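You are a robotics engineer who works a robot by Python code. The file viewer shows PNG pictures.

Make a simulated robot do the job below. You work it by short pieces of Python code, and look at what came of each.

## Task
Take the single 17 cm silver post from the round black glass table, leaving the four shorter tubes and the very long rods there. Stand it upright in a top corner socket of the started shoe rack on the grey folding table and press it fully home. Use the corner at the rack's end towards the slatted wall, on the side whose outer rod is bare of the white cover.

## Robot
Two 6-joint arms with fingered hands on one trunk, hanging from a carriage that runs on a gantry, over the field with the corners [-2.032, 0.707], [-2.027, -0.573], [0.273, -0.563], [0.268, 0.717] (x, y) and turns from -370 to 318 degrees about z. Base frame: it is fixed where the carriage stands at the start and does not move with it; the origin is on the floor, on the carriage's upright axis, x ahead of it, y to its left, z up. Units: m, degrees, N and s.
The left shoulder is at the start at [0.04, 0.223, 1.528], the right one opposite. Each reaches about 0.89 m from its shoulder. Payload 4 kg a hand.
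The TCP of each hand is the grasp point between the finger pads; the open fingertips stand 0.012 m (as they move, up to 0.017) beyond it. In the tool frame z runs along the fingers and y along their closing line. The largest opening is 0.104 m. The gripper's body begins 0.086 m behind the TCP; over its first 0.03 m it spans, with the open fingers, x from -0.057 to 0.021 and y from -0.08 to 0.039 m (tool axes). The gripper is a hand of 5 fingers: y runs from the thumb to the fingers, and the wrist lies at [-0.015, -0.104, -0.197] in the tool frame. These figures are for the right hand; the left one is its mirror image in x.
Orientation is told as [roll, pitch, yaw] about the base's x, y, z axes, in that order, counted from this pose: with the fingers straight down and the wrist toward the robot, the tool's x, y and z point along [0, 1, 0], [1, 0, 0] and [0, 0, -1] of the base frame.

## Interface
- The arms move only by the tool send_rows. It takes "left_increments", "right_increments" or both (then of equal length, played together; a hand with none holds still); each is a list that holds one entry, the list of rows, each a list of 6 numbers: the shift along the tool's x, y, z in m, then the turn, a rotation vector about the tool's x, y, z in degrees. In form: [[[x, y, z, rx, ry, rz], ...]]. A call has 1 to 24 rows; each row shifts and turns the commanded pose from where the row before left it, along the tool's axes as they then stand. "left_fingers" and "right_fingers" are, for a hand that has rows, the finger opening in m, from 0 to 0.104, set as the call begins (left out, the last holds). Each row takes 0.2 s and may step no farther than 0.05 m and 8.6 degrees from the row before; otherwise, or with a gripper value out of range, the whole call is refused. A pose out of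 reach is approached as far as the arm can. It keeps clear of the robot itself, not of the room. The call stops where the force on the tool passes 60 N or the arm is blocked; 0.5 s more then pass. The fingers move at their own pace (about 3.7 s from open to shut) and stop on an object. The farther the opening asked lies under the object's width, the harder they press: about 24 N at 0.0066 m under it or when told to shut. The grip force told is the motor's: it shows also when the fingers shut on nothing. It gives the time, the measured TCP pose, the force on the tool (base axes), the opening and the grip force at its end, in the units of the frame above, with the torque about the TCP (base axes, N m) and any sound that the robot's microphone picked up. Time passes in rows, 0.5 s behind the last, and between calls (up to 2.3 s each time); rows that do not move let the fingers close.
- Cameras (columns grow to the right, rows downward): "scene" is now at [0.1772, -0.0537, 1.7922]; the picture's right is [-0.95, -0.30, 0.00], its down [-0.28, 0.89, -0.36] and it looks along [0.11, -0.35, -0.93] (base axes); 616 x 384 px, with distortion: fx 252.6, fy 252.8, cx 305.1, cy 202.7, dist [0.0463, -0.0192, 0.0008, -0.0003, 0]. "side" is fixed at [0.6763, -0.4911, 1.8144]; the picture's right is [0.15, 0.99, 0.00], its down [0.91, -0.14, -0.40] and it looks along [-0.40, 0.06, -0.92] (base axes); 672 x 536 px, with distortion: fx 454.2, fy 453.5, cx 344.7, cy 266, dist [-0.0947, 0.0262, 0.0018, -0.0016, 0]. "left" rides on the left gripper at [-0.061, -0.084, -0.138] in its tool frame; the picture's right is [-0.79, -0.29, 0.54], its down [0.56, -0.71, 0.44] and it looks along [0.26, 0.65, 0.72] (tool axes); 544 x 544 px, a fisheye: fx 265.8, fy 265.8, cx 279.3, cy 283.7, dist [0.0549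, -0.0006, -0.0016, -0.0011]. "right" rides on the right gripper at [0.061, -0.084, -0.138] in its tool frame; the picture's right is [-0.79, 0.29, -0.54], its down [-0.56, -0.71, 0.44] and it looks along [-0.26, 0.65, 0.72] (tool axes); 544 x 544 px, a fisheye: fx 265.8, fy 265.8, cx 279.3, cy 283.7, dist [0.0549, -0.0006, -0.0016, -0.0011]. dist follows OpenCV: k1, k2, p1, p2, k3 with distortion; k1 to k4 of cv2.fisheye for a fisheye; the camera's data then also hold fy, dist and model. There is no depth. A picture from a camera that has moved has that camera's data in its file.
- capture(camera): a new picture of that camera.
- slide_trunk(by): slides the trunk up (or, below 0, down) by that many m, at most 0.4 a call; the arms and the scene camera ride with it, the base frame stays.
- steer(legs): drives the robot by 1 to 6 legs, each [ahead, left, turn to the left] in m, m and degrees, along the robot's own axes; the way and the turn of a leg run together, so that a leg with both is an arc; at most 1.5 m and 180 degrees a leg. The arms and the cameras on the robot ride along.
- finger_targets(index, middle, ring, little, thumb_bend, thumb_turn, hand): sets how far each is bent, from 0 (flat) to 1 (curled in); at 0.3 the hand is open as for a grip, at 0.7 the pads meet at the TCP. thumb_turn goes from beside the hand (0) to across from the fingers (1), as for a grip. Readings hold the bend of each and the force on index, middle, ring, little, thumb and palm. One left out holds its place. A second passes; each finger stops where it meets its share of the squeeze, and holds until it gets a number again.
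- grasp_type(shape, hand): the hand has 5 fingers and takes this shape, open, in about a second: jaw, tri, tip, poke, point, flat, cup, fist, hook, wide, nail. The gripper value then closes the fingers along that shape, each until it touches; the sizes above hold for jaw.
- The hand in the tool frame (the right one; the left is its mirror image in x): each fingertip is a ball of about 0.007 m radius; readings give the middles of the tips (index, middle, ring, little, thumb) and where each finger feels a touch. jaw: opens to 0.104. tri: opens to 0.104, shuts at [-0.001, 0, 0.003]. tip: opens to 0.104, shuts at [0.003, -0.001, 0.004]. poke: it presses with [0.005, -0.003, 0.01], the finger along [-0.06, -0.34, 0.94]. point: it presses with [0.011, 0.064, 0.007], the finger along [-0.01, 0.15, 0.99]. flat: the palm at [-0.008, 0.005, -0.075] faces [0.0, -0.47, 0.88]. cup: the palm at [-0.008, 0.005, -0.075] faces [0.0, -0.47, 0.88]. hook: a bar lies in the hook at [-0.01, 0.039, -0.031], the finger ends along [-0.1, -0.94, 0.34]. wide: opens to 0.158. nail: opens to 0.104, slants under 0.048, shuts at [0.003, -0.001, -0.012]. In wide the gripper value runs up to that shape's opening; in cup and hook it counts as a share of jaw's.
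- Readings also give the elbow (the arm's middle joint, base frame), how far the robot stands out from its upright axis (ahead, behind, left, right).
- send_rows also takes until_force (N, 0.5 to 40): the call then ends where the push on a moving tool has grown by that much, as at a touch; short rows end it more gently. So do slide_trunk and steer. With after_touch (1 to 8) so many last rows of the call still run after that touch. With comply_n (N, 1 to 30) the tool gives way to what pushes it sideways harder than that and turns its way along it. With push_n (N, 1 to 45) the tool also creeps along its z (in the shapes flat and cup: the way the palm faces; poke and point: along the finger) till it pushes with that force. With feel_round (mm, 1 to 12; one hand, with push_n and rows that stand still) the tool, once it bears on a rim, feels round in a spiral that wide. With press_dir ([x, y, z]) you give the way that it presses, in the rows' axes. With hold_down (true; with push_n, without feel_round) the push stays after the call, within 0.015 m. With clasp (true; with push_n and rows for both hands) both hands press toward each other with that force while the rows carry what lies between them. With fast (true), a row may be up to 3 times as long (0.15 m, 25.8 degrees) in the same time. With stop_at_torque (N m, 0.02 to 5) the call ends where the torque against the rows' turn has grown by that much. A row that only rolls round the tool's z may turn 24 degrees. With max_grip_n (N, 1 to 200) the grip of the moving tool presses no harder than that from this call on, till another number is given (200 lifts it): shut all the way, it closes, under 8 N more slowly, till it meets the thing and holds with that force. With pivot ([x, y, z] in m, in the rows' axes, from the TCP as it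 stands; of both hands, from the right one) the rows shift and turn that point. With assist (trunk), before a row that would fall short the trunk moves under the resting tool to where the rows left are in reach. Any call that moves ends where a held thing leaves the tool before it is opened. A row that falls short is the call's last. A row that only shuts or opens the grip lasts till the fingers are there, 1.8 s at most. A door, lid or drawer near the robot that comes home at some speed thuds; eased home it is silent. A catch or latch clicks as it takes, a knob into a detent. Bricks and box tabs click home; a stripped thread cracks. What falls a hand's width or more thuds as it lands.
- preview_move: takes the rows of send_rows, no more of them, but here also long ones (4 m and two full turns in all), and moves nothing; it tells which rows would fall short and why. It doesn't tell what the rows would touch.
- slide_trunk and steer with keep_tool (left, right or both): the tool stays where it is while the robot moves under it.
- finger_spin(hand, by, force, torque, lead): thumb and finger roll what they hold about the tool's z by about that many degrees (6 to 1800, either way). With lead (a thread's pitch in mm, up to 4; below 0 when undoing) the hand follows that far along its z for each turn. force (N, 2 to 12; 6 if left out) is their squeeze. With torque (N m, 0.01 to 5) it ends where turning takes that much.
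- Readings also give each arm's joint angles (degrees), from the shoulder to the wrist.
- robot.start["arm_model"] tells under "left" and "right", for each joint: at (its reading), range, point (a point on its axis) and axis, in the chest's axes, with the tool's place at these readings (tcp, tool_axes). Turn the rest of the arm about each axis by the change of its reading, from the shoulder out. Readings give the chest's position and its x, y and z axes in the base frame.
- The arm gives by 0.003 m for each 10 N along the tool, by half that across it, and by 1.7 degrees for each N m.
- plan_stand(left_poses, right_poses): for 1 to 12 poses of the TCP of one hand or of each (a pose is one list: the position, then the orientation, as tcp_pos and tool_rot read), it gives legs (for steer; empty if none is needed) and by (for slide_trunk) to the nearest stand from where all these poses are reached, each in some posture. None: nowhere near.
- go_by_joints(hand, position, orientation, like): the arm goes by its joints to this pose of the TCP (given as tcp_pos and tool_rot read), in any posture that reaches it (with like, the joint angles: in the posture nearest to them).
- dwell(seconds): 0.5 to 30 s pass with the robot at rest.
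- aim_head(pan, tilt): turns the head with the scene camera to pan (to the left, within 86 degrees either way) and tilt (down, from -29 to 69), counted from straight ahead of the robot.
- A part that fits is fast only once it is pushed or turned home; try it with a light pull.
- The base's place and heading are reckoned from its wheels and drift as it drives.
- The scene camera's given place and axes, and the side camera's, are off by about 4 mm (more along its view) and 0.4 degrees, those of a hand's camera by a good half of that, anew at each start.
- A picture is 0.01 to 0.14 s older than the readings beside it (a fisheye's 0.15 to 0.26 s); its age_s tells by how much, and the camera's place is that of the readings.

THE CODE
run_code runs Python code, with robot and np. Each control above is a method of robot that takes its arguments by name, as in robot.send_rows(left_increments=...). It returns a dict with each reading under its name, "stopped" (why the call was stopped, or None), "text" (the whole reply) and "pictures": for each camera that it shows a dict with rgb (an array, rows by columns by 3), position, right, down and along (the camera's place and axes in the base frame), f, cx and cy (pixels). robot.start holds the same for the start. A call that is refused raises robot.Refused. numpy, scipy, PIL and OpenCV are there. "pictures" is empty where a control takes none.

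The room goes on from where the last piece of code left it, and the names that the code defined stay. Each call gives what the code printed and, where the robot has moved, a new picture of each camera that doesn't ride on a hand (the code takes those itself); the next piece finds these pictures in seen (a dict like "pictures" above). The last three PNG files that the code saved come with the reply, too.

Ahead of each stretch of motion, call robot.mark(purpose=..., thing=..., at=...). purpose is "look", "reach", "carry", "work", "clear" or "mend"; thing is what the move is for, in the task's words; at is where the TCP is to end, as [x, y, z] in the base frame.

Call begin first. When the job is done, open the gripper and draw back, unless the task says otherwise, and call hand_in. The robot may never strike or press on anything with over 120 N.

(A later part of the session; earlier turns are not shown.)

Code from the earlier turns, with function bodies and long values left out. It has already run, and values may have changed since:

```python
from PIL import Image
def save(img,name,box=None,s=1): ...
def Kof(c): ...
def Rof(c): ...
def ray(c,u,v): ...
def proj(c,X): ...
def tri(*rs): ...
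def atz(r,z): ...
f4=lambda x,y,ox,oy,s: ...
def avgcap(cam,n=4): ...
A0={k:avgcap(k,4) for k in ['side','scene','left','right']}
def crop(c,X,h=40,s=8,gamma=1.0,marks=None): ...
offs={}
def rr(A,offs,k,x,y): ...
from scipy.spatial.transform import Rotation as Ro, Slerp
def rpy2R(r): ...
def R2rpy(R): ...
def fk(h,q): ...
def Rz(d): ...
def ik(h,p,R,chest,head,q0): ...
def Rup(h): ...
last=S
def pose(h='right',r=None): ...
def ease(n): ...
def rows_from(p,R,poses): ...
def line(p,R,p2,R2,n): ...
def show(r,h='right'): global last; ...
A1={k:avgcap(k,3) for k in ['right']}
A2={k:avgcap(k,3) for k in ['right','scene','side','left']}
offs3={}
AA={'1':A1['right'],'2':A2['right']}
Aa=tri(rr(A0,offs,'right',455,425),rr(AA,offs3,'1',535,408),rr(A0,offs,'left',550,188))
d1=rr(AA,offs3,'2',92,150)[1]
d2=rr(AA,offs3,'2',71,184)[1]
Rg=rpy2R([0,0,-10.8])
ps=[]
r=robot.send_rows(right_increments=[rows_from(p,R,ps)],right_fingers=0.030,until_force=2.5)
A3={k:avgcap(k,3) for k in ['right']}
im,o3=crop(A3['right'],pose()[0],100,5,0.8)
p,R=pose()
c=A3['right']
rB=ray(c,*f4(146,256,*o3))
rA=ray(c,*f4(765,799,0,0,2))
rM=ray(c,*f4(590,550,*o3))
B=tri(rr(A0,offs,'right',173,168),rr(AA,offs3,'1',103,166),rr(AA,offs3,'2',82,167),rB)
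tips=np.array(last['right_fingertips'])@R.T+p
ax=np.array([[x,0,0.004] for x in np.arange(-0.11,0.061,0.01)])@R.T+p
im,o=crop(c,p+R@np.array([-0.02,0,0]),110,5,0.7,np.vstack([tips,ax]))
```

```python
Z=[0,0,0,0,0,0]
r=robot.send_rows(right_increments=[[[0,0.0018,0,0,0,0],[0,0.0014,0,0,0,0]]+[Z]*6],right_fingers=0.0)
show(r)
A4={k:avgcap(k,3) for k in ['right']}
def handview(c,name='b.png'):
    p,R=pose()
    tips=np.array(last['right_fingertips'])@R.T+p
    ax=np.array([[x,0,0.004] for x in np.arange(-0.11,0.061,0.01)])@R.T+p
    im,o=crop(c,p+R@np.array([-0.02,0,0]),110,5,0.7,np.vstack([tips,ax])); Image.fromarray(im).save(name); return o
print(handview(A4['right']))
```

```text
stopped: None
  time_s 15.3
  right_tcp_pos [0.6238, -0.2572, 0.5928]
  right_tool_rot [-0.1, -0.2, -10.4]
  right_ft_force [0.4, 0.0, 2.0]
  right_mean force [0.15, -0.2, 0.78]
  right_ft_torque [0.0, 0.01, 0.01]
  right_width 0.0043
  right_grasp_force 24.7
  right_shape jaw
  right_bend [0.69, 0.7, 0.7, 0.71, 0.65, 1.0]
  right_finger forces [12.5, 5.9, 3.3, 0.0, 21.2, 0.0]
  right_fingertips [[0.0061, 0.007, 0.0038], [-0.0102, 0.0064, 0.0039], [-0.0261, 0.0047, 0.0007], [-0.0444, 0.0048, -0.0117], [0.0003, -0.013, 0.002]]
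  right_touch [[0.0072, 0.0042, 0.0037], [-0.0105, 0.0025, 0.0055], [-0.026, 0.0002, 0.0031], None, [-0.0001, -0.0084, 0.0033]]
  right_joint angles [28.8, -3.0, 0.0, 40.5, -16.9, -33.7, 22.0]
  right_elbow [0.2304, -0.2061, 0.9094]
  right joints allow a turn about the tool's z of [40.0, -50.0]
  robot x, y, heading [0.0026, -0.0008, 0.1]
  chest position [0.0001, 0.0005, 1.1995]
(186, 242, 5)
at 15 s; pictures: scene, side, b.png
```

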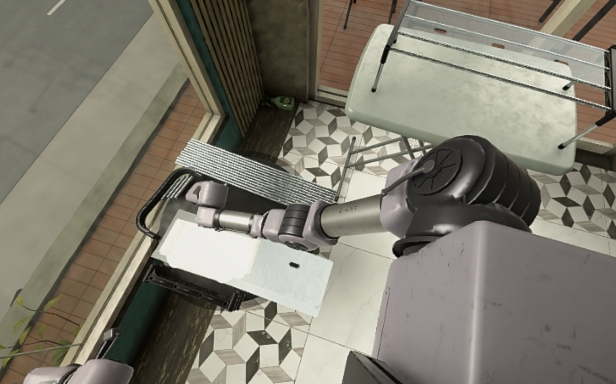

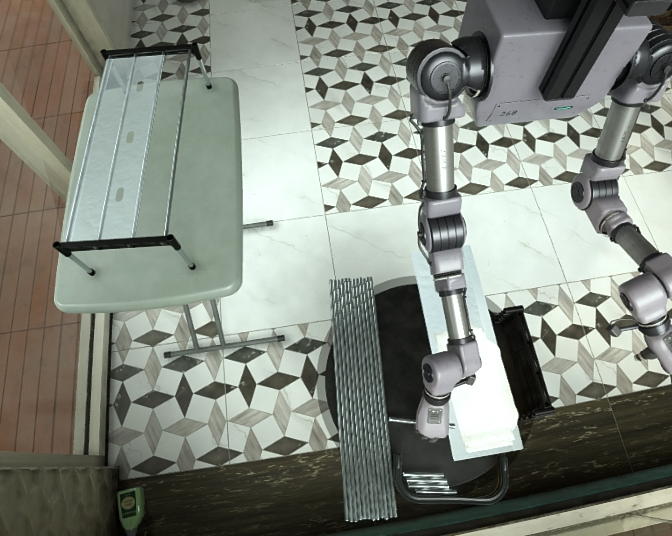

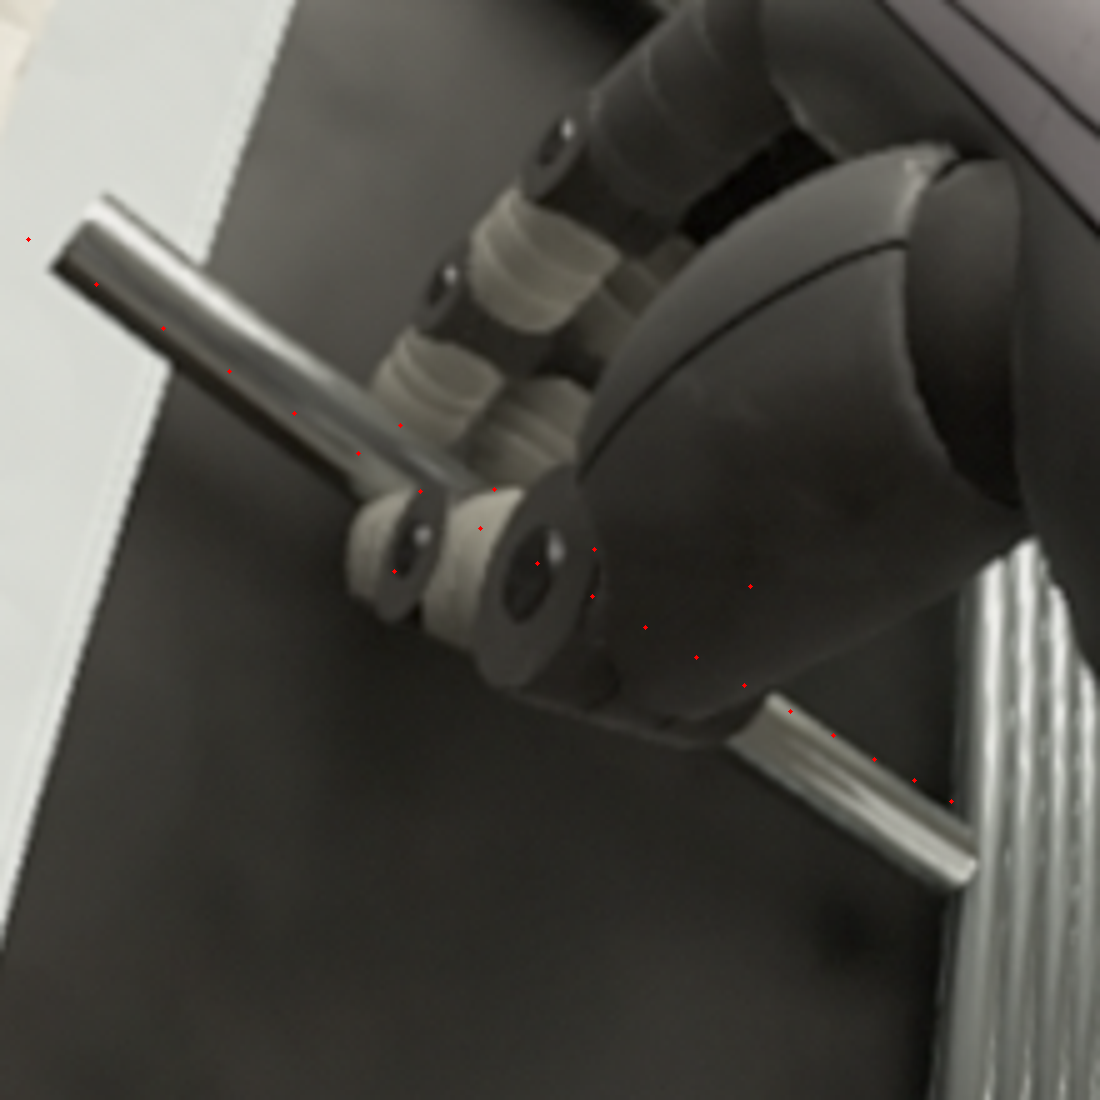

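```python
p,R=pose(); c=A4['right']; o4=(186,242,5)
for z in [0.588,0.590]:
    print([R.T@(atz(ray(c,*f4(x,y,*o4)),z)-p) for x,y in [(77,231),(968,862)]])
ch=np.array(last['chest position'])
for hd in [-48,-52,-56]:
  for h in [-10,-15,-20,-25]:
    print(hd,h,[ (ik('right',[0.162,-0.805,z],Rup(h)@Rz(-5),ch,hd,[30,10,0,80,0,-40,100])[0].round(0)) for z in (1.01,1.085,1.15)])
```

```text
[array([0.0554, 0.0053, 0.0047]), array([-0.1177, -0.0083,  0.005 ])]
[array([0.0555, 0.0041, 0.0027]), array([-0.1153, -0.0093,  0.003 ])]
-48 -10 [array([ 22.,  26.,   0.,  86.,  37., -16.,  75.]), array([ 26.,  28.,   0.,  92.,  29., -25.,  86.]), array([ 32.,  30.,   0.,  95.,  28., -33.,  89.])]
-48 -15 [array([ 22.,  23.,   0.,  84.,  15., -14.,  93.]), array([ 26.,  25.,   0.,  92.,  14., -25.,  96.]), array([ 31.,  27.,   0.,  96.,  16., -34.,  96.])]
-48 -20 [array([ 22.,  20.,   0.,  81., -10., -12., 114.]), array([ 26.,  22.,   0.,  91.,   0., -25., 106.]), array([ 31.,  24.,   0.,  96.,   5., -35., 102.])]
-48 -25 [array([ 22.,  19.,   0.,  78., -36., -12., 139.]), array([ 26.,  20.,   0.,  90., -13., -26., 115.]), array([ 32.,  21.,   0.,  95.,  -6., -37., 108.])]
-52 -10 [array([ 27.,  20.,   0.,  83.,  43., -19.,  64.]), array([ 31.,  22.,   0.,  89.,  33., -28.,  76.]), array([ 37.,  22.,   0.,  92.,  30., -36.,  80.])]
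-52 -15 [array([ 27.,  17.,   0.,  83.,  24., -17.,  78.]), array([ 31.,  18.,   0.,  89.,  19., -27.,  85.]), array([ 36.,  19.,   0.,  93.,  18., -35.,  87.])]
-52 -20 [array([ 26.,  14.,   0.,  80.,   3., -14.,  96.]), array([ 30.,  15.,   0.,  88.,   5., -26.,  95.]), array([ 36.,  16.,   0.,  93.,   7., -36.,  94.])]
-52 -25 [array([ 26.,  12.,   0.,  76., -25., -12., 121.]), array([ 30.,  13.,   0.,  87.,  -9., -26., 105.]), array([ 36.,  13.,   0.,  92.,  -4., -36., 100.])]
-56 -10 [array([ 32.,  15.,   0.,  80.,  47., -22.,  55.]), array([ 36.,  15.,   0.,  85.,  36., -30.,  68.]), array([ 41.,  16.,   0.,  88.,  31., -37.,  73.])]
-56 -15 [array([ 31.,  12.,   0.,  80.,  31., -19.,  67.]), array([ 35.,  12.,   0.,  86.,  23., -28.,  77.]), array([ 40.,  13.,   0.,  89.,  20., -36.,  80.])]
-56 -20 [array([ 30.,   8.,   0.,  78.,  11., -15.,  83.]), array([ 34.,   9.,   0.,  85.,   9., -26.,  86.]), array([ 39.,  10.,   0.,  89.,   8., -35.,  87.])]
-56 -25 [array([ 30.,   6.,   0.,  74., -15., -12., 106.]), array([ 34.,   6.,   0.,  84.,  -6., -25.,  97.]), array([ 39.,   7.,   0.,  88.,  -3., -35.,  94.])]
at 15 s; pictures: none, as the robot has not moved
```

```python
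stand=np.array([-0.05,-0.10]); hd=-50; hh=-12
Rw=Rup(hh)@Rz(-4.5); tipT=np.array([-0.115,-0.009,0.003])
pw=np.array([0.161,-0.8055,0.925+0.045])-Rw@tipT
pl=Rz(-hd)@(pw-np.r_[stand,0]); Rl=Rz(-hd)@Rw
print(pw,pl,R2rpy(Rl))
p,R=pose(); rv=Ro.from_matrix(R.T@Rl).as_rotvec(); print(np.degrees(np.linalg.norm(rv)))
sp=ease(24); 
w=np.r_[np.zeros(4),0.2,0.5,0.8,np.ones(13),0.85,0.65,0.4,0.15]; sr=np.cumsum(w)/w.sum()
ps=[]
for a,b in zip(sp,sr):
    q=p+(pl-p)*np.array([b,b,a])+R[:,0]*0.003*(1-b)*min(1,a*100)
    ps.append((q,R@Ro.from_rotvec(rv*b).as_matrix()))
q=np.array(last['right_joint angles'])
for pp,RR in ps:
    q,e,pts=ik('right',pp,RR,ch,0,q); print(q.round(0),round(e,4),(pp+RR@tipT).round(3))
lift=rows_from(p,R,ps); print(np.linalg.norm(np.array(lift)[:,:3],axis=1).max(),np.linalg.norm(np.array(lift)[:,3:],axis=1).max())
print(robot.preview_move(right_increments=[lift])['text'])
```

```text
[ 0.1581 -0.8048  1.0854] [ 0.6737 -0.2937  1.0854] [ 90.   -4.5 -52. ]
95.82194651626814
[ 29.  -3.   0.  41. -17. -34.  22.] 0.0 [ 0.594 -0.367  0.592]
[ 28.  -3.   0.  44. -16. -36.  21.] 0.0 [ 0.595 -0.366  0.598]
[ 27.  -3.   0.  47. -16. -39.  20.] 0.0 [ 0.595 -0.366  0.609]
[ 26.  -3.   0.  52. -15. -42.  19.] 0.0 [ 0.595 -0.366  0.623]
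[ 25.  -3.   0.  57. -13. -46.  17.] 0.0 [ 0.595 -0.366  0.639]
[ 23.  -3.   0.  64. -10. -49.  17.] 0.0 [ 0.595 -0.366  0.655]
[ 22.  -2.   0.  70.  -5. -51.  17.] 0.0 [ 0.595 -0.367  0.67 ]
[ 21.  -0.   0.  76.  -0. -53.  19.] 0.0 [ 0.596 -0.366  0.687]
[ 20.   2.   0.  82.   4. -55.  22.] 0.0 [ 0.598 -0.364  0.705]
[ 19.   3.   0.  87.   8. -56.  26.] 0.0 [ 0.6   -0.362  0.726]
[ 18.   5.   0.  91.  11. -56.  30.] 0.0 [ 0.603 -0.359  0.748]
[ 18.   7.   0.  95.  14. -57.  34.] 0.0 [ 0.607 -0.355  0.771]
[ 18.   9.   0.  99.  16. -56.  39.] 0.0 [ 0.611 -0.351  0.795]
[ 18.  10.   0. 102.  18. -55.  45.] 0.0 [ 0.616 -0.345  0.818]
[ 18.  12.   0. 104.  19. -54.  50.] 0.0 [ 0.622 -0.34   0.842]
[ 19.  12.   0. 106.  19. -53.  56.] 0.0 [ 0.628 -0.333  0.864]
[ 19.  13.   0. 107.  19. -50.  61.] 0.0 [ 0.635 -0.327  0.886]
[ 19.  13.   0. 108.  18. -48.  67.] 0.0 [ 0.642 -0.32   0.905]
[ 20.  13.   0. 108.  17. -45.  72.] 0.0 [ 0.65  -0.313  0.923]
[ 20.  12.   0. 108.  14. -42.  78.] 0.0 [ 0.658 -0.306  0.939]
[ 21.  11.   0. 108.  12. -39.  82.] 0.0 [ 0.665 -0.3    0.952]
[ 21.  11.   0. 107.  10. -37.  86.] 0.0 [ 0.671 -0.296  0.962]
[ 21.  10.   0. 107.   8. -35.  89.] 0.0 [ 0.675 -0.293  0.968]
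[ 21.  10.   0. 107.   7. -35.  90.] 0.0 [ 0.676 -0.292  0.97 ]
0.03237138500026326 5.789845710952773
every row is in reach
right fingertips at the last pose, as now bent (base frame): [[0.682, -0.298, 1.091], [0.682, -0.298, 1.075], [0.679, -0.299, 1.059], [0.669, -0.307, 1.041], [0.668, -0.283, 1.083]]
at 15 s; pictures: scene, side
```

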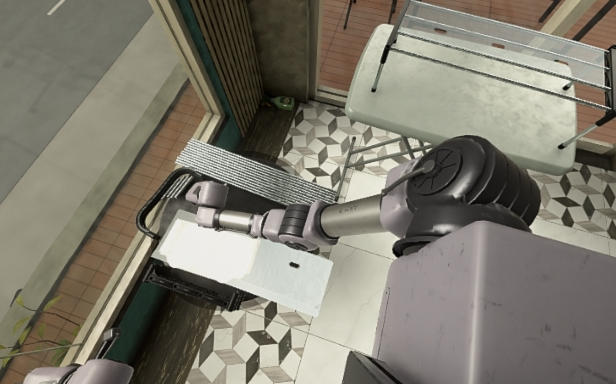

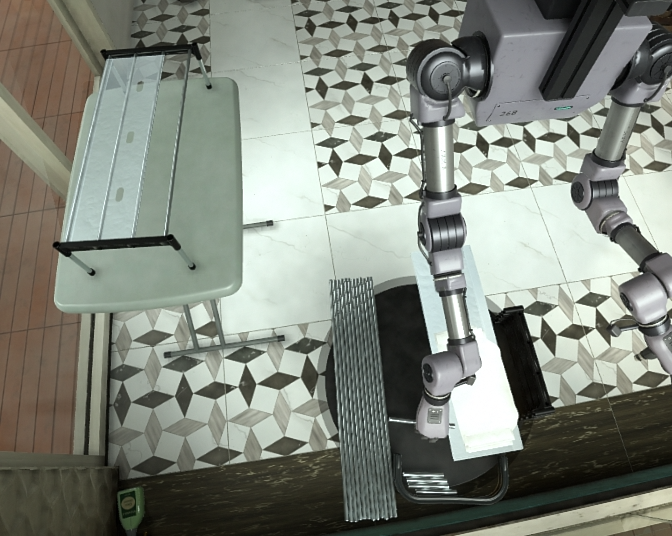

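```python
robot.mark(purpose='carry',thing='17 cm silver post',at=[float(x) for x in pw])
r=robot.send_rows(right_increments=[lift])
show(r)
A5={k:avgcap(k,4) for k in ['right','scene','side','left']}; r5=r
print(handview(A5['right']))
save(A5['left']['rgb'],'a.png',None,2)
```

```text
stopped: stopped in row 5 (right hand): the held thing left the tool; the commanded pose is now the measured one
  time_s 16.5
  right_tcp_pos [0.6239, -0.2559, 0.6307]
  right_tool_rot [0.0, -0.3, -11.0]
  right_ft_force [0.4, 0.6, -0.3]
  right_ft_torque [-0.01, -0.01, -0.01]
  right_width 0.0
  right_grasp_force 15.2
  right_shape jaw
  right_bend [0.7, 0.71, 0.71, 0.71, 0.7, 1.0]
  right_finger forces [0.0, 0.0, 0.0, 0.0, 0.0, 0.1]
  right_fingertips [[0.0059, 0.0048, 0.0031], [-0.01, 0.004, 0.0037], [-0.0256, 0.0031, 0.0], [-0.0444, 0.0048, -0.0117], [-0.0002, -0.0065, 0.0031]]
  right_joint angles [25.8, -3.6, 0.0, 53.3, -15.0, -43.2, 19.1]
  right_elbow [0.2161, -0.2007, 0.9008]
  right joints allow a turn about the tool's z of [60.0, -60.0]
  robot x, y, heading [0.0026, -0.0008, 0.1]
  chest position [-0.0001, 0.0006, 1.1994]
  stopped in row 5 (right hand) the held thing left the tool; the commanded pose is now the measured one
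(188, 242, 5)
at 17 s; pictures: scene, side, b.png, a.png
```

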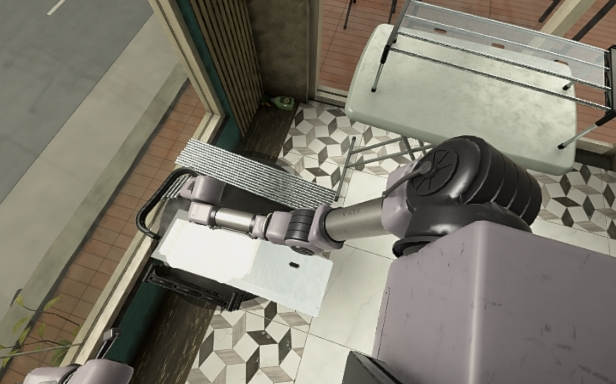

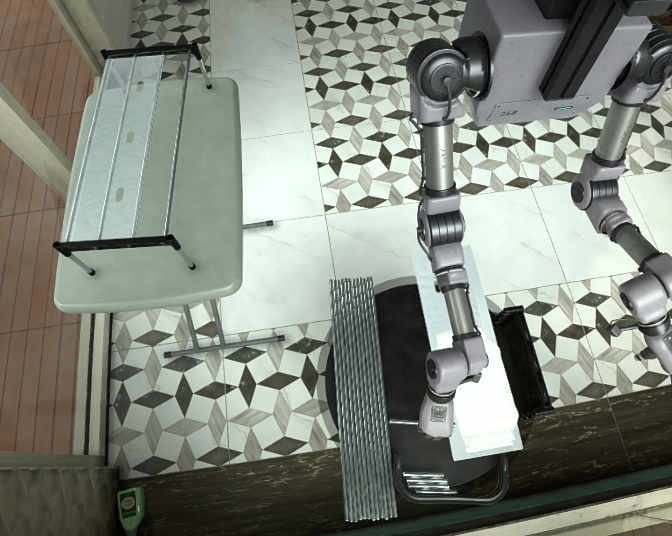

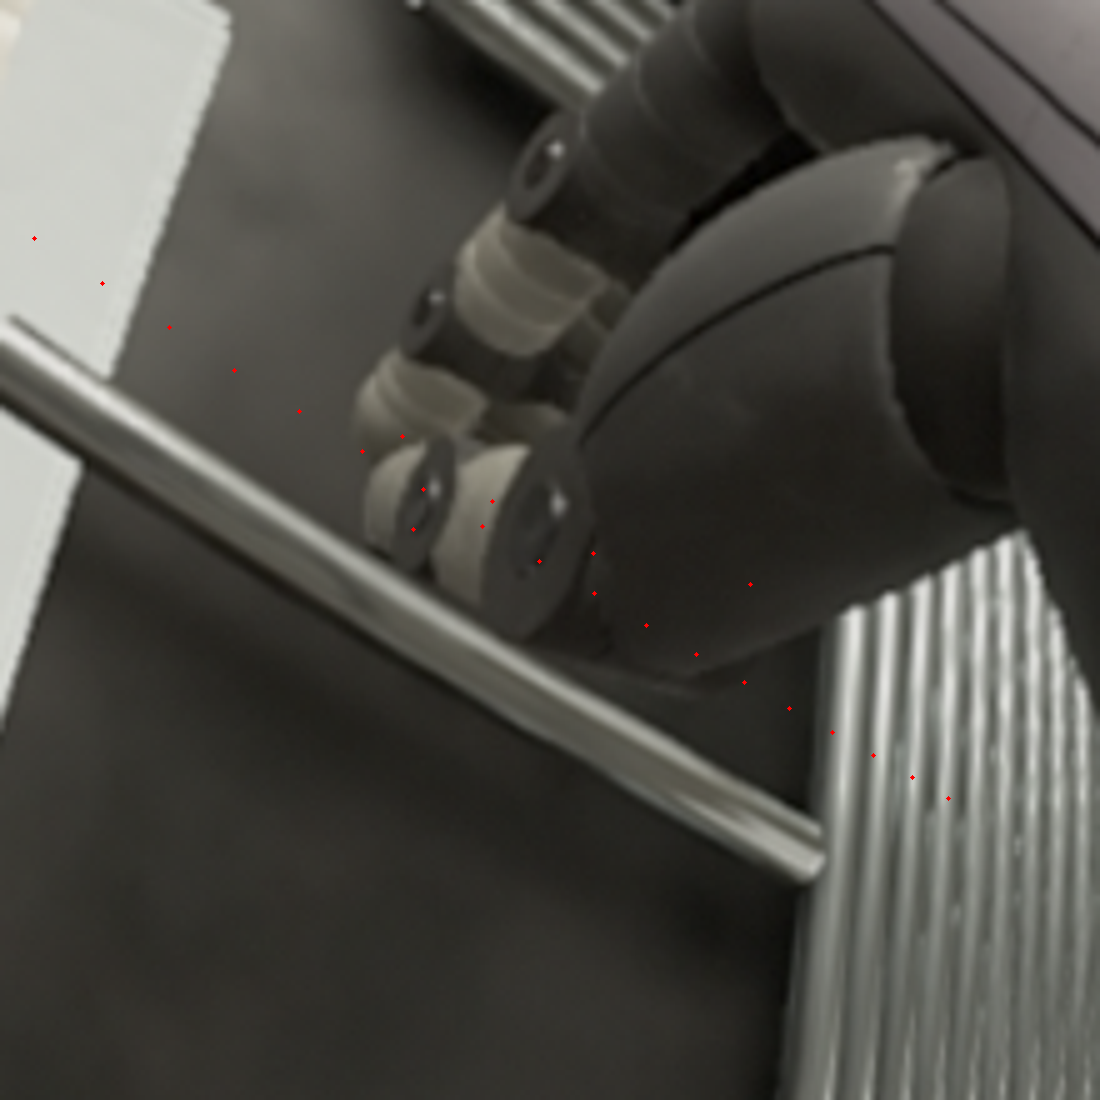

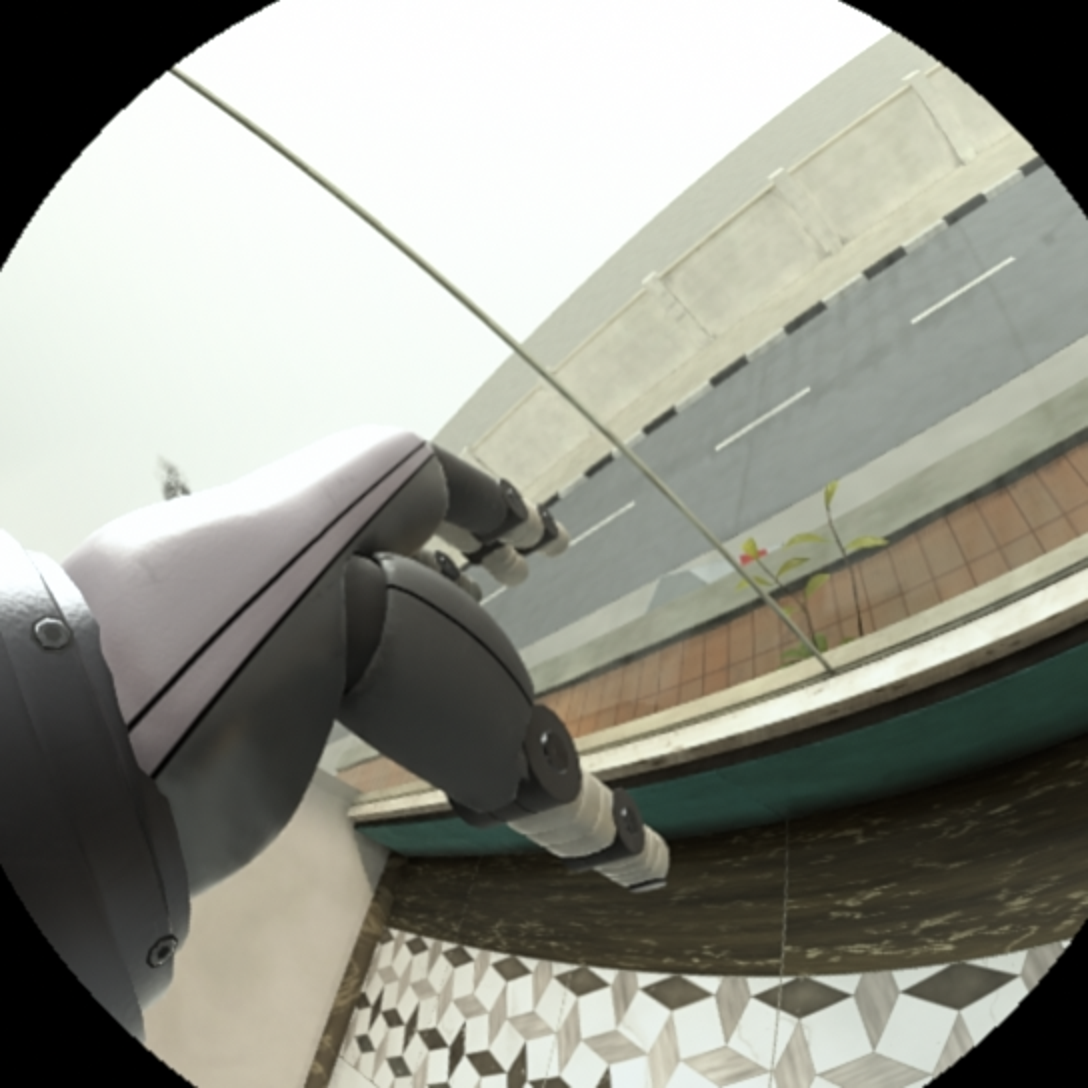

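```python
c=A5['right']; p,R=pose()
im,o5=crop(c,[0.615,-0.27,0.587],110,5,0.7); Image.fromarray(im).save('a.png'); print(o5)
robot.mark(purpose='mend',thing='17 cm silver post',at=[0.62,-0.262,0.58])
r=robot.grasp_type(shape='nail',hand='right'); show(r)
A6={k:avgcap(k,3) for k in ['right']}
save(A6['right']['rgb'],'b.png',None,2)
```

```text
(149, 259, 5)
stopped: None
  time_s 17.4
  right_tcp_pos [0.6243, -0.2557, 0.6307]
  right_tool_rot [-0.1, -0.3, -11.0]
  right_ft_force [0.1, 0.1, -0.5]
  right_ft_torque [0.03, 0.0, 0.0]
  right_width 0.0977
  right_grasp_force 0.0
  right_shape nail
  right_bend [0.33, 0.92, 0.93, 0.95, 0.31, 0.98]
  right_finger forces [0.1, 0.0, 0.1, 0.0, 0.0, 0.0]
  right_fingertips [[0.0099, 0.0541, 0.0038], [-0.0104, -0.0039, -0.0466], [-0.026, -0.009, -0.0516], [-0.0417, -0.0116, -0.0585], [-0.0006, -0.0546, 0.0036]]
  right_joint angles [25.9, -3.6, 0.0, 53.1, -15.0, -43.2, 19.1]
  right_elbow [0.2161, -0.2007, 0.9008]
  robot x, y, heading [0.0026, -0.0008, 0.1]
  chest position [-0.0, 0.0006, 1.1995]
at 19 s; pictures: scene, side, a.png, b.png
```

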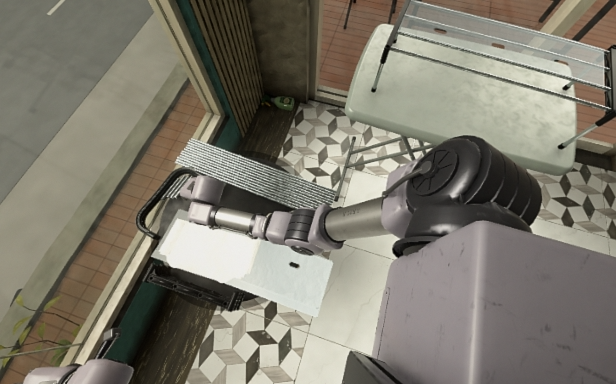

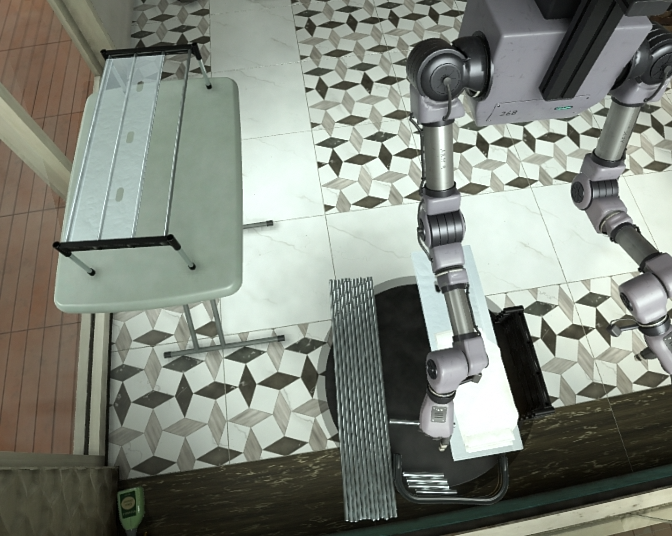

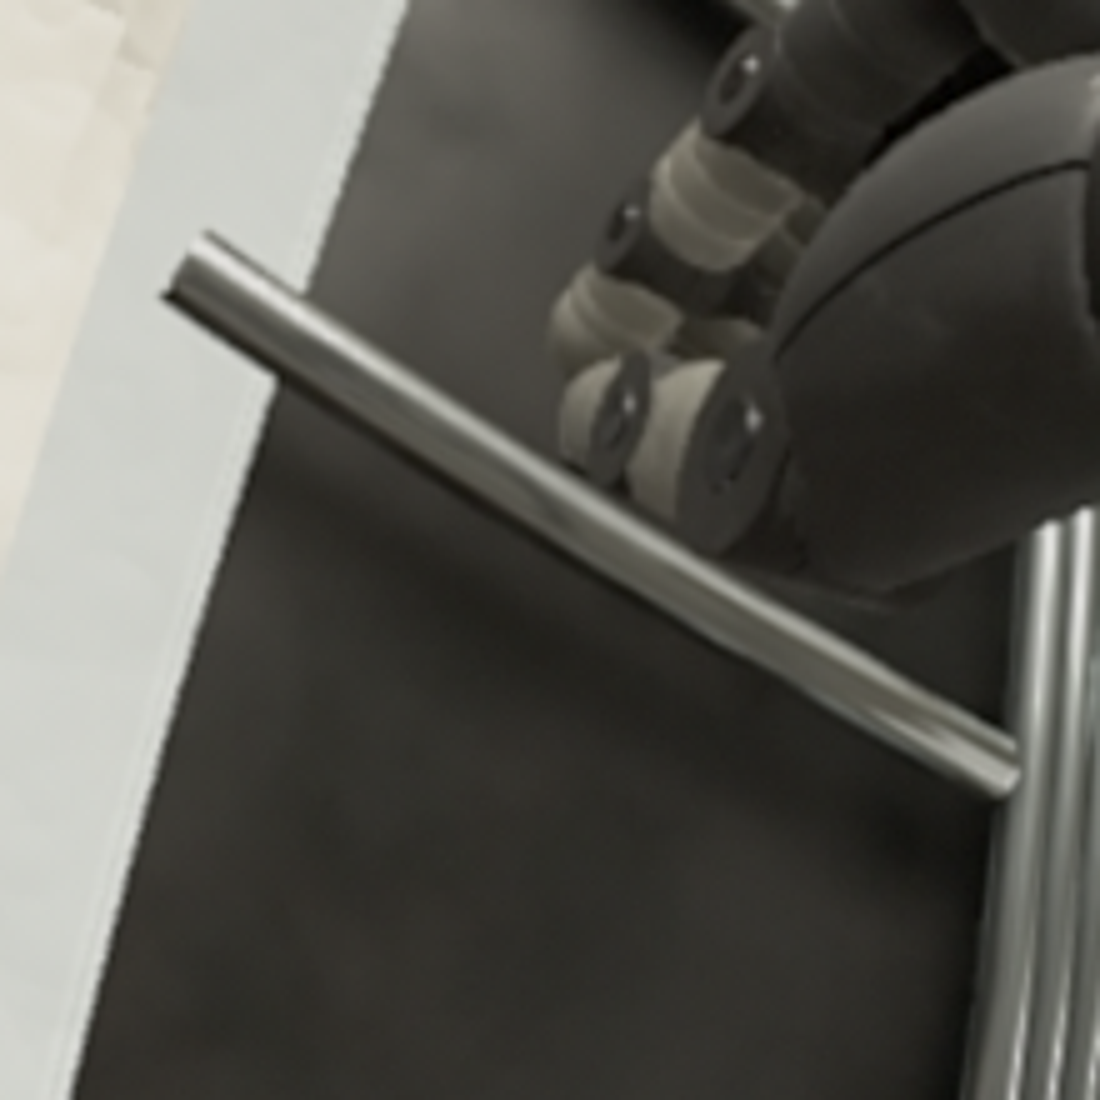

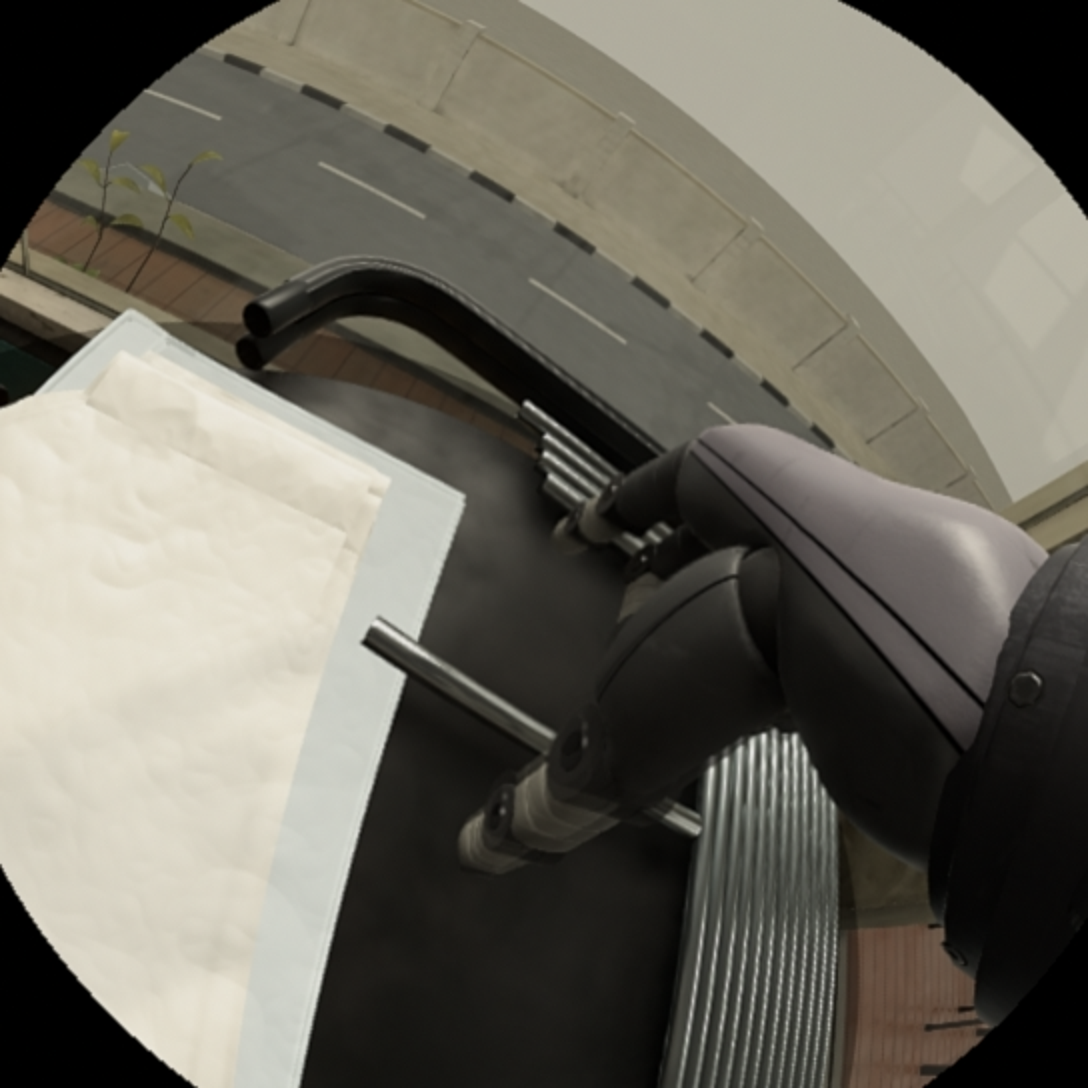

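```python
c=A5['right']
Bp=atz(ray(c,*f4(185,262,*o5)),0.588); Ap=atz(ray(c,*f4(1016,772,*o5)),0.587)
u=(Bp-Ap)/np.linalg.norm(Bp-Ap); yaw=np.degrees(np.arctan2(u[1],u[0]))-90
print(Bp,Ap,np.linalg.norm(Bp-Ap),yaw)
d1=ray(c,*f4(208,230,*o5))[1];d2=ray(c,*f4(160,294,*o5))[1]; print('diam',np.arccos(d1@d2)*np.linalg.norm(Bp-c['position']))
Rg=rpy2R([0,0,yaw]); G=Bp-u*0.060; tg=G-Rg@np.array([0.003,-0.001,0]); tg[2]=0.596; print(tg)
p,R=pose()
r=robot.send_rows(right_increments=[rows_from(p,R,line(p,R,tg,Rg,13))],right_fingers=0.023,until_force=3); show(r)
A7={k:avgcap(k,3) for k in ['right']}
o7=handview(A7['right']); print(o7)
```

```text
[ 0.6378 -0.2012  0.588 ] [ 0.5988 -0.3753  0.587 ] 0.17840227442123974 -12.616772937577224
diam 0.011878418064511674
[ 0.625  -0.2629  0.596 ]
stopped: None
  time_s 25.5
  right_tcp_pos [0.6254, -0.2622, 0.5969]
  right_tool_rot [0.0, -0.1, -12.4]
  right_ft_force [0.1, -0.6, 0.3]
  right_ft_torque [-0.02, 0.02, -0.02]
  right_width 0.0225
  right_grasp_force 0.0
  right_shape nail
  right_bend [0.72, 0.93, 0.95, 0.96, 0.5, 1.0]
  right_finger forces [0.0, 0.0, 0.0, 0.0, 0.1, 0.0]
  right_fingertips [[0.0076, 0.0178, -0.0121], [-0.0092, -0.0041, -0.0468], [-0.0264, -0.0066, -0.0543], [-0.0415, -0.0103, -0.0622], [0.0014, -0.0198, -0.0132]]
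  right_joint angles [28.9, -2.8, 0.0, 40.9, -18.3, -34.7, 24.8]
  right_elbow [0.2333, -0.2062, 0.9109]
  right joints allow a turn about the tool's z of [40.0, -50.0]
  robot x, y, heading [0.0026, -0.0008, 0.1]
  chest position [-0.0, 0.0006, 1.1995]
(189, 241, 5)
at 26 s; pictures: scene, side, b.png
```

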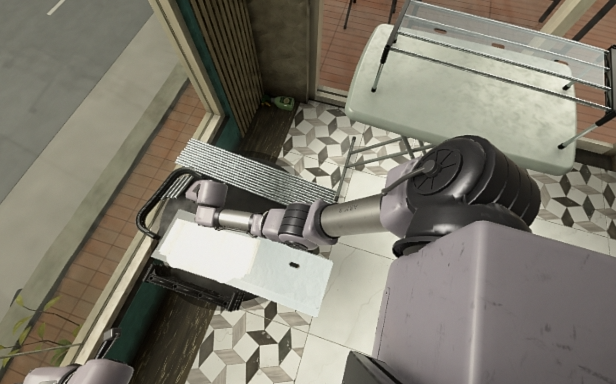

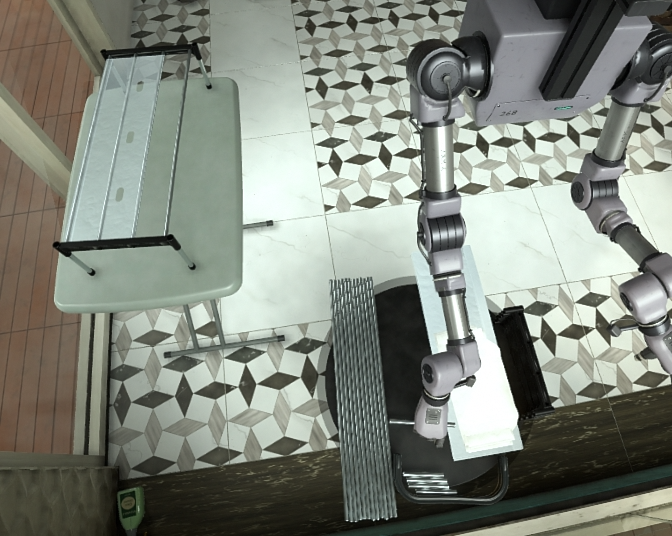

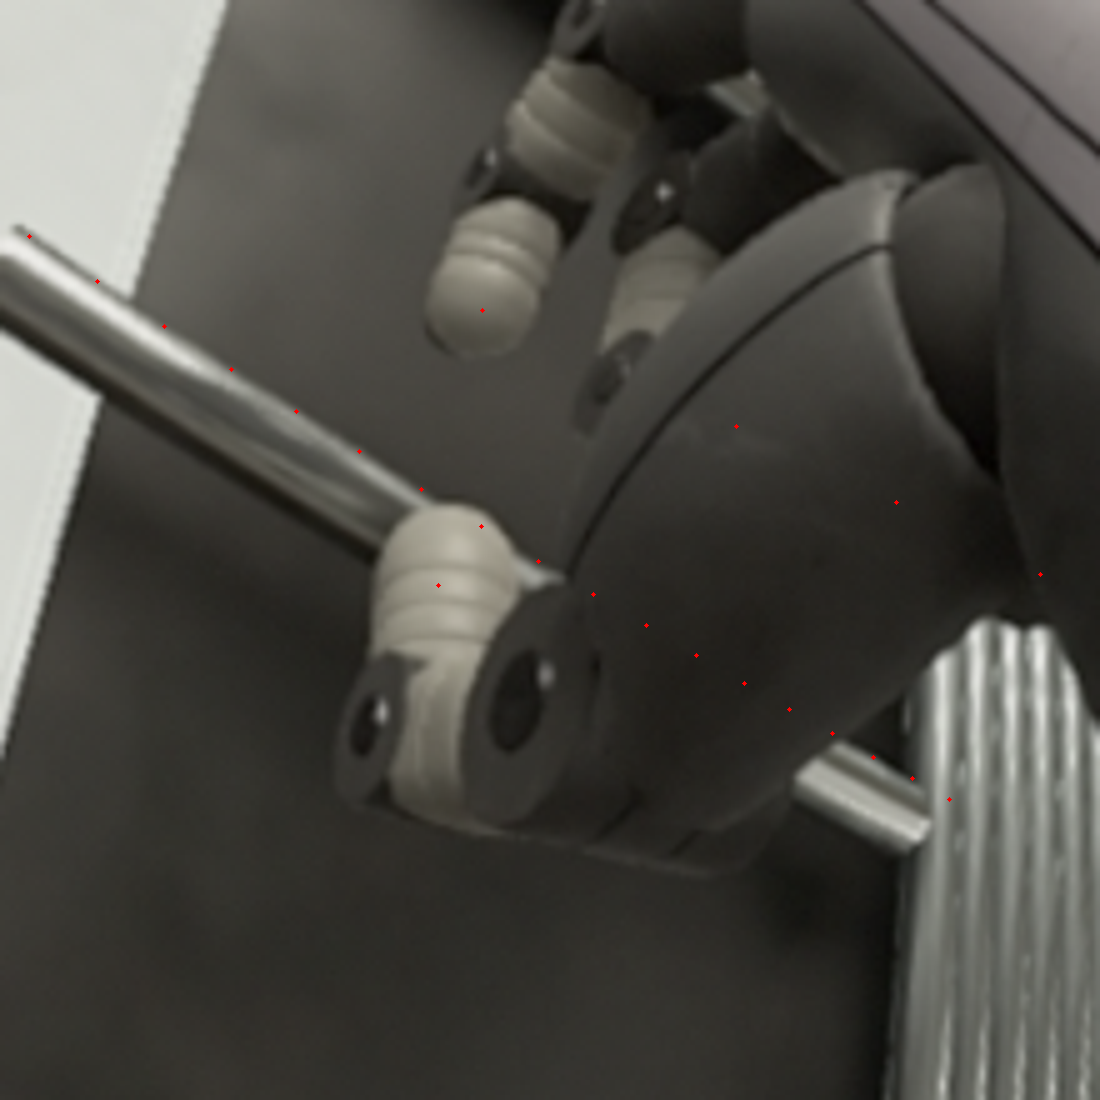

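```python
p,R=pose(); c=A7['right']
for z in [0.587,0.59]: print([R.T@(atz(ray(c,*f4(x,y,*o7)),z)-p) for x,y in [(118,350),(390,525),(925,822)]])
r=robot.send_rows(right_increments=[[[0,0,d,0,0,0] for d in (0.003,0.004,0.004,0.004,0.003)]],until_force=3); print(r['stopped'],r['right_tcp_pos'])
r=robot.send_rows(right_increments=[[Z]*5],push_n=3); show(r)
A8={k:avgcap(k,3) for k in ['right']}
o8=handview(A8['right']); print(o8)
```

```text
[array([ 0.0428, -0.0032,  0.0099]), array([-0.0001, -0.0038,  0.0099]), array([-0.1115, -0.0028,  0.0099])]
[array([ 0.0431, -0.0048,  0.0069]), array([ 0.0011, -0.0054,  0.0069]), array([-0.108 , -0.0045,  0.0069])]
None [0.6257, -0.2624, 0.578]
stopped: None
  time_s 28.3
  right_tcp_pos [0.6282, -0.2625, 0.5753]
  right_tool_rot [0.0, -0.2, -12.4]
  right_ft_force [-1.5, 0.6, 6.2]
  right_mean force [-0.33, 0.13, 1.77]
  right_ft_torque [0.06, 0.04, 0.02]
  right_width 0.0231
  right_grasp_force 0.0
  right_shape nail
  right_bend [0.72, 0.93, 0.95, 0.96, 0.5, 1.0]
  right_finger forces [1.7, 0.1, 0.1, 0.0, 3.9, 0.1]
  right_fingertips [[0.0071, 0.0174, -0.0118], [-0.0092, -0.0041, -0.0468], [-0.0264, -0.0066, -0.0543], [-0.0415, -0.0103, -0.0622], [0.0011, -0.0186, -0.0128]]
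  right_touch [[0.0091, 0.0146, -0.0044], None, None, None, [0.0053, -0.0148, -0.0055]]
  right_joint angles [32.7, -2.4, 0.0, 28.9, -22.3, -26.8, 29.9]
  right_elbow [0.2513, -0.2092, 0.9255]
  right joints allow a turn about the tool's z of [20.0, 0.0]
  robot x, y, heading [0.0026, -0.0008, 0.1]
  chest position [0.0001, 0.0005, 1.1996]
(188, 240, 5)
at 28 s; pictures: scene, side, b.png
```

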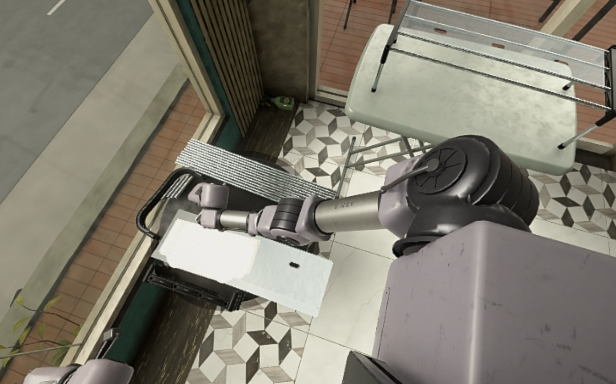

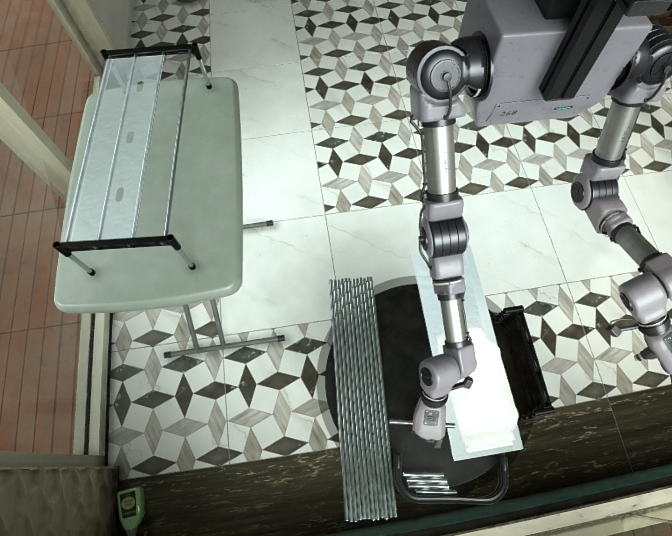

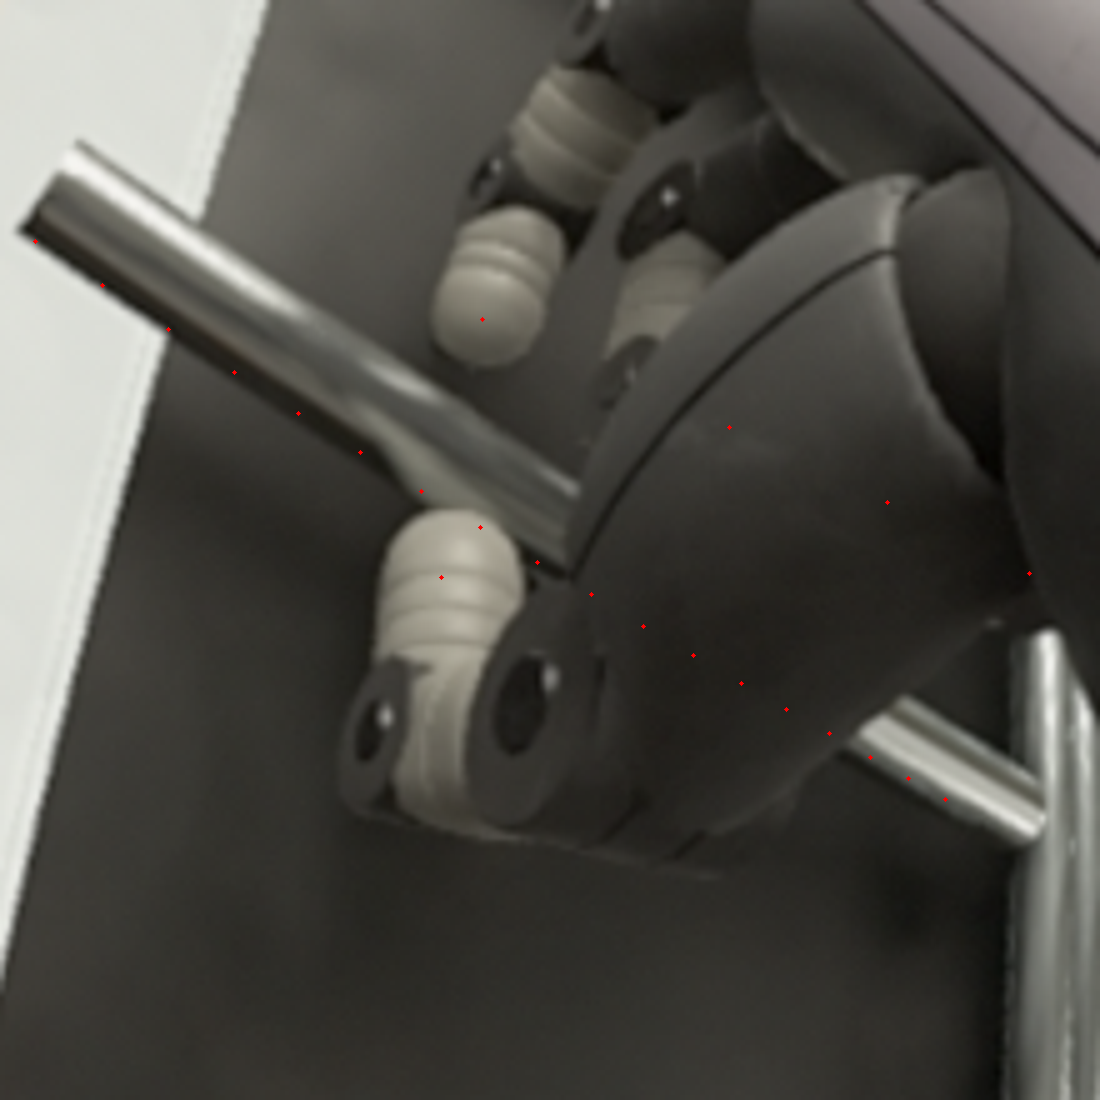

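```python
r=robot.send_rows(right_increments=[[Z]*12],right_fingers=0.0,max_grip_n=5,push_n=3); show(r)
A9={k:avgcap(k,3) for k in ['right']}
o9=handview(A9['right']); print(o9)
```

```text
stopped: None
  time_s 31.6
  right_tcp_pos [0.6249, -0.2622, 0.574]
  right_tool_rot [0.0, -0.1, -12.4]
  right_ft_force [-0.6, 0.3, 2.5]
  right_mean force [-0.42, 0.24, 3.04]
  right_ft_torque [-0.01, -0.01, -0.01]
  right_width 0.009
  right_grasp_force 4.7
  right_shape nail
  right_bend [0.75, 0.99, 1.0, 1.0, 0.5, 1.0]
  right_finger forces [6.3, 0.0, 0.1, 0.0, 5.7, 0.0]
  right_fingertips [[0.0071, 0.0091, -0.0118], [-0.01, -0.0024, -0.0568], [-0.0272, -0.0063, -0.0641], [-0.0419, -0.0079, -0.0691], [-0.0001, -0.0134, -0.0135]]
  right_touch [[0.0054, 0.005, -0.0098], None, None, None, [0.002, -0.0078, -0.0123]]
  right_joint angles [32.4, -2.5, 0.0, 29.3, -22.3, -27.1, 29.8]
  right_elbow [0.2493, -0.2085, 0.9215]
  right joints allow a turn about the tool's z of [30.0, 0.0]
  robot x, y, heading [0.0026, -0.0008, 0.1]
  chest position [0.0001, 0.0005, 1.1995]
(188, 242, 5)
at 32 s; pictures: scene, side, b.png
```

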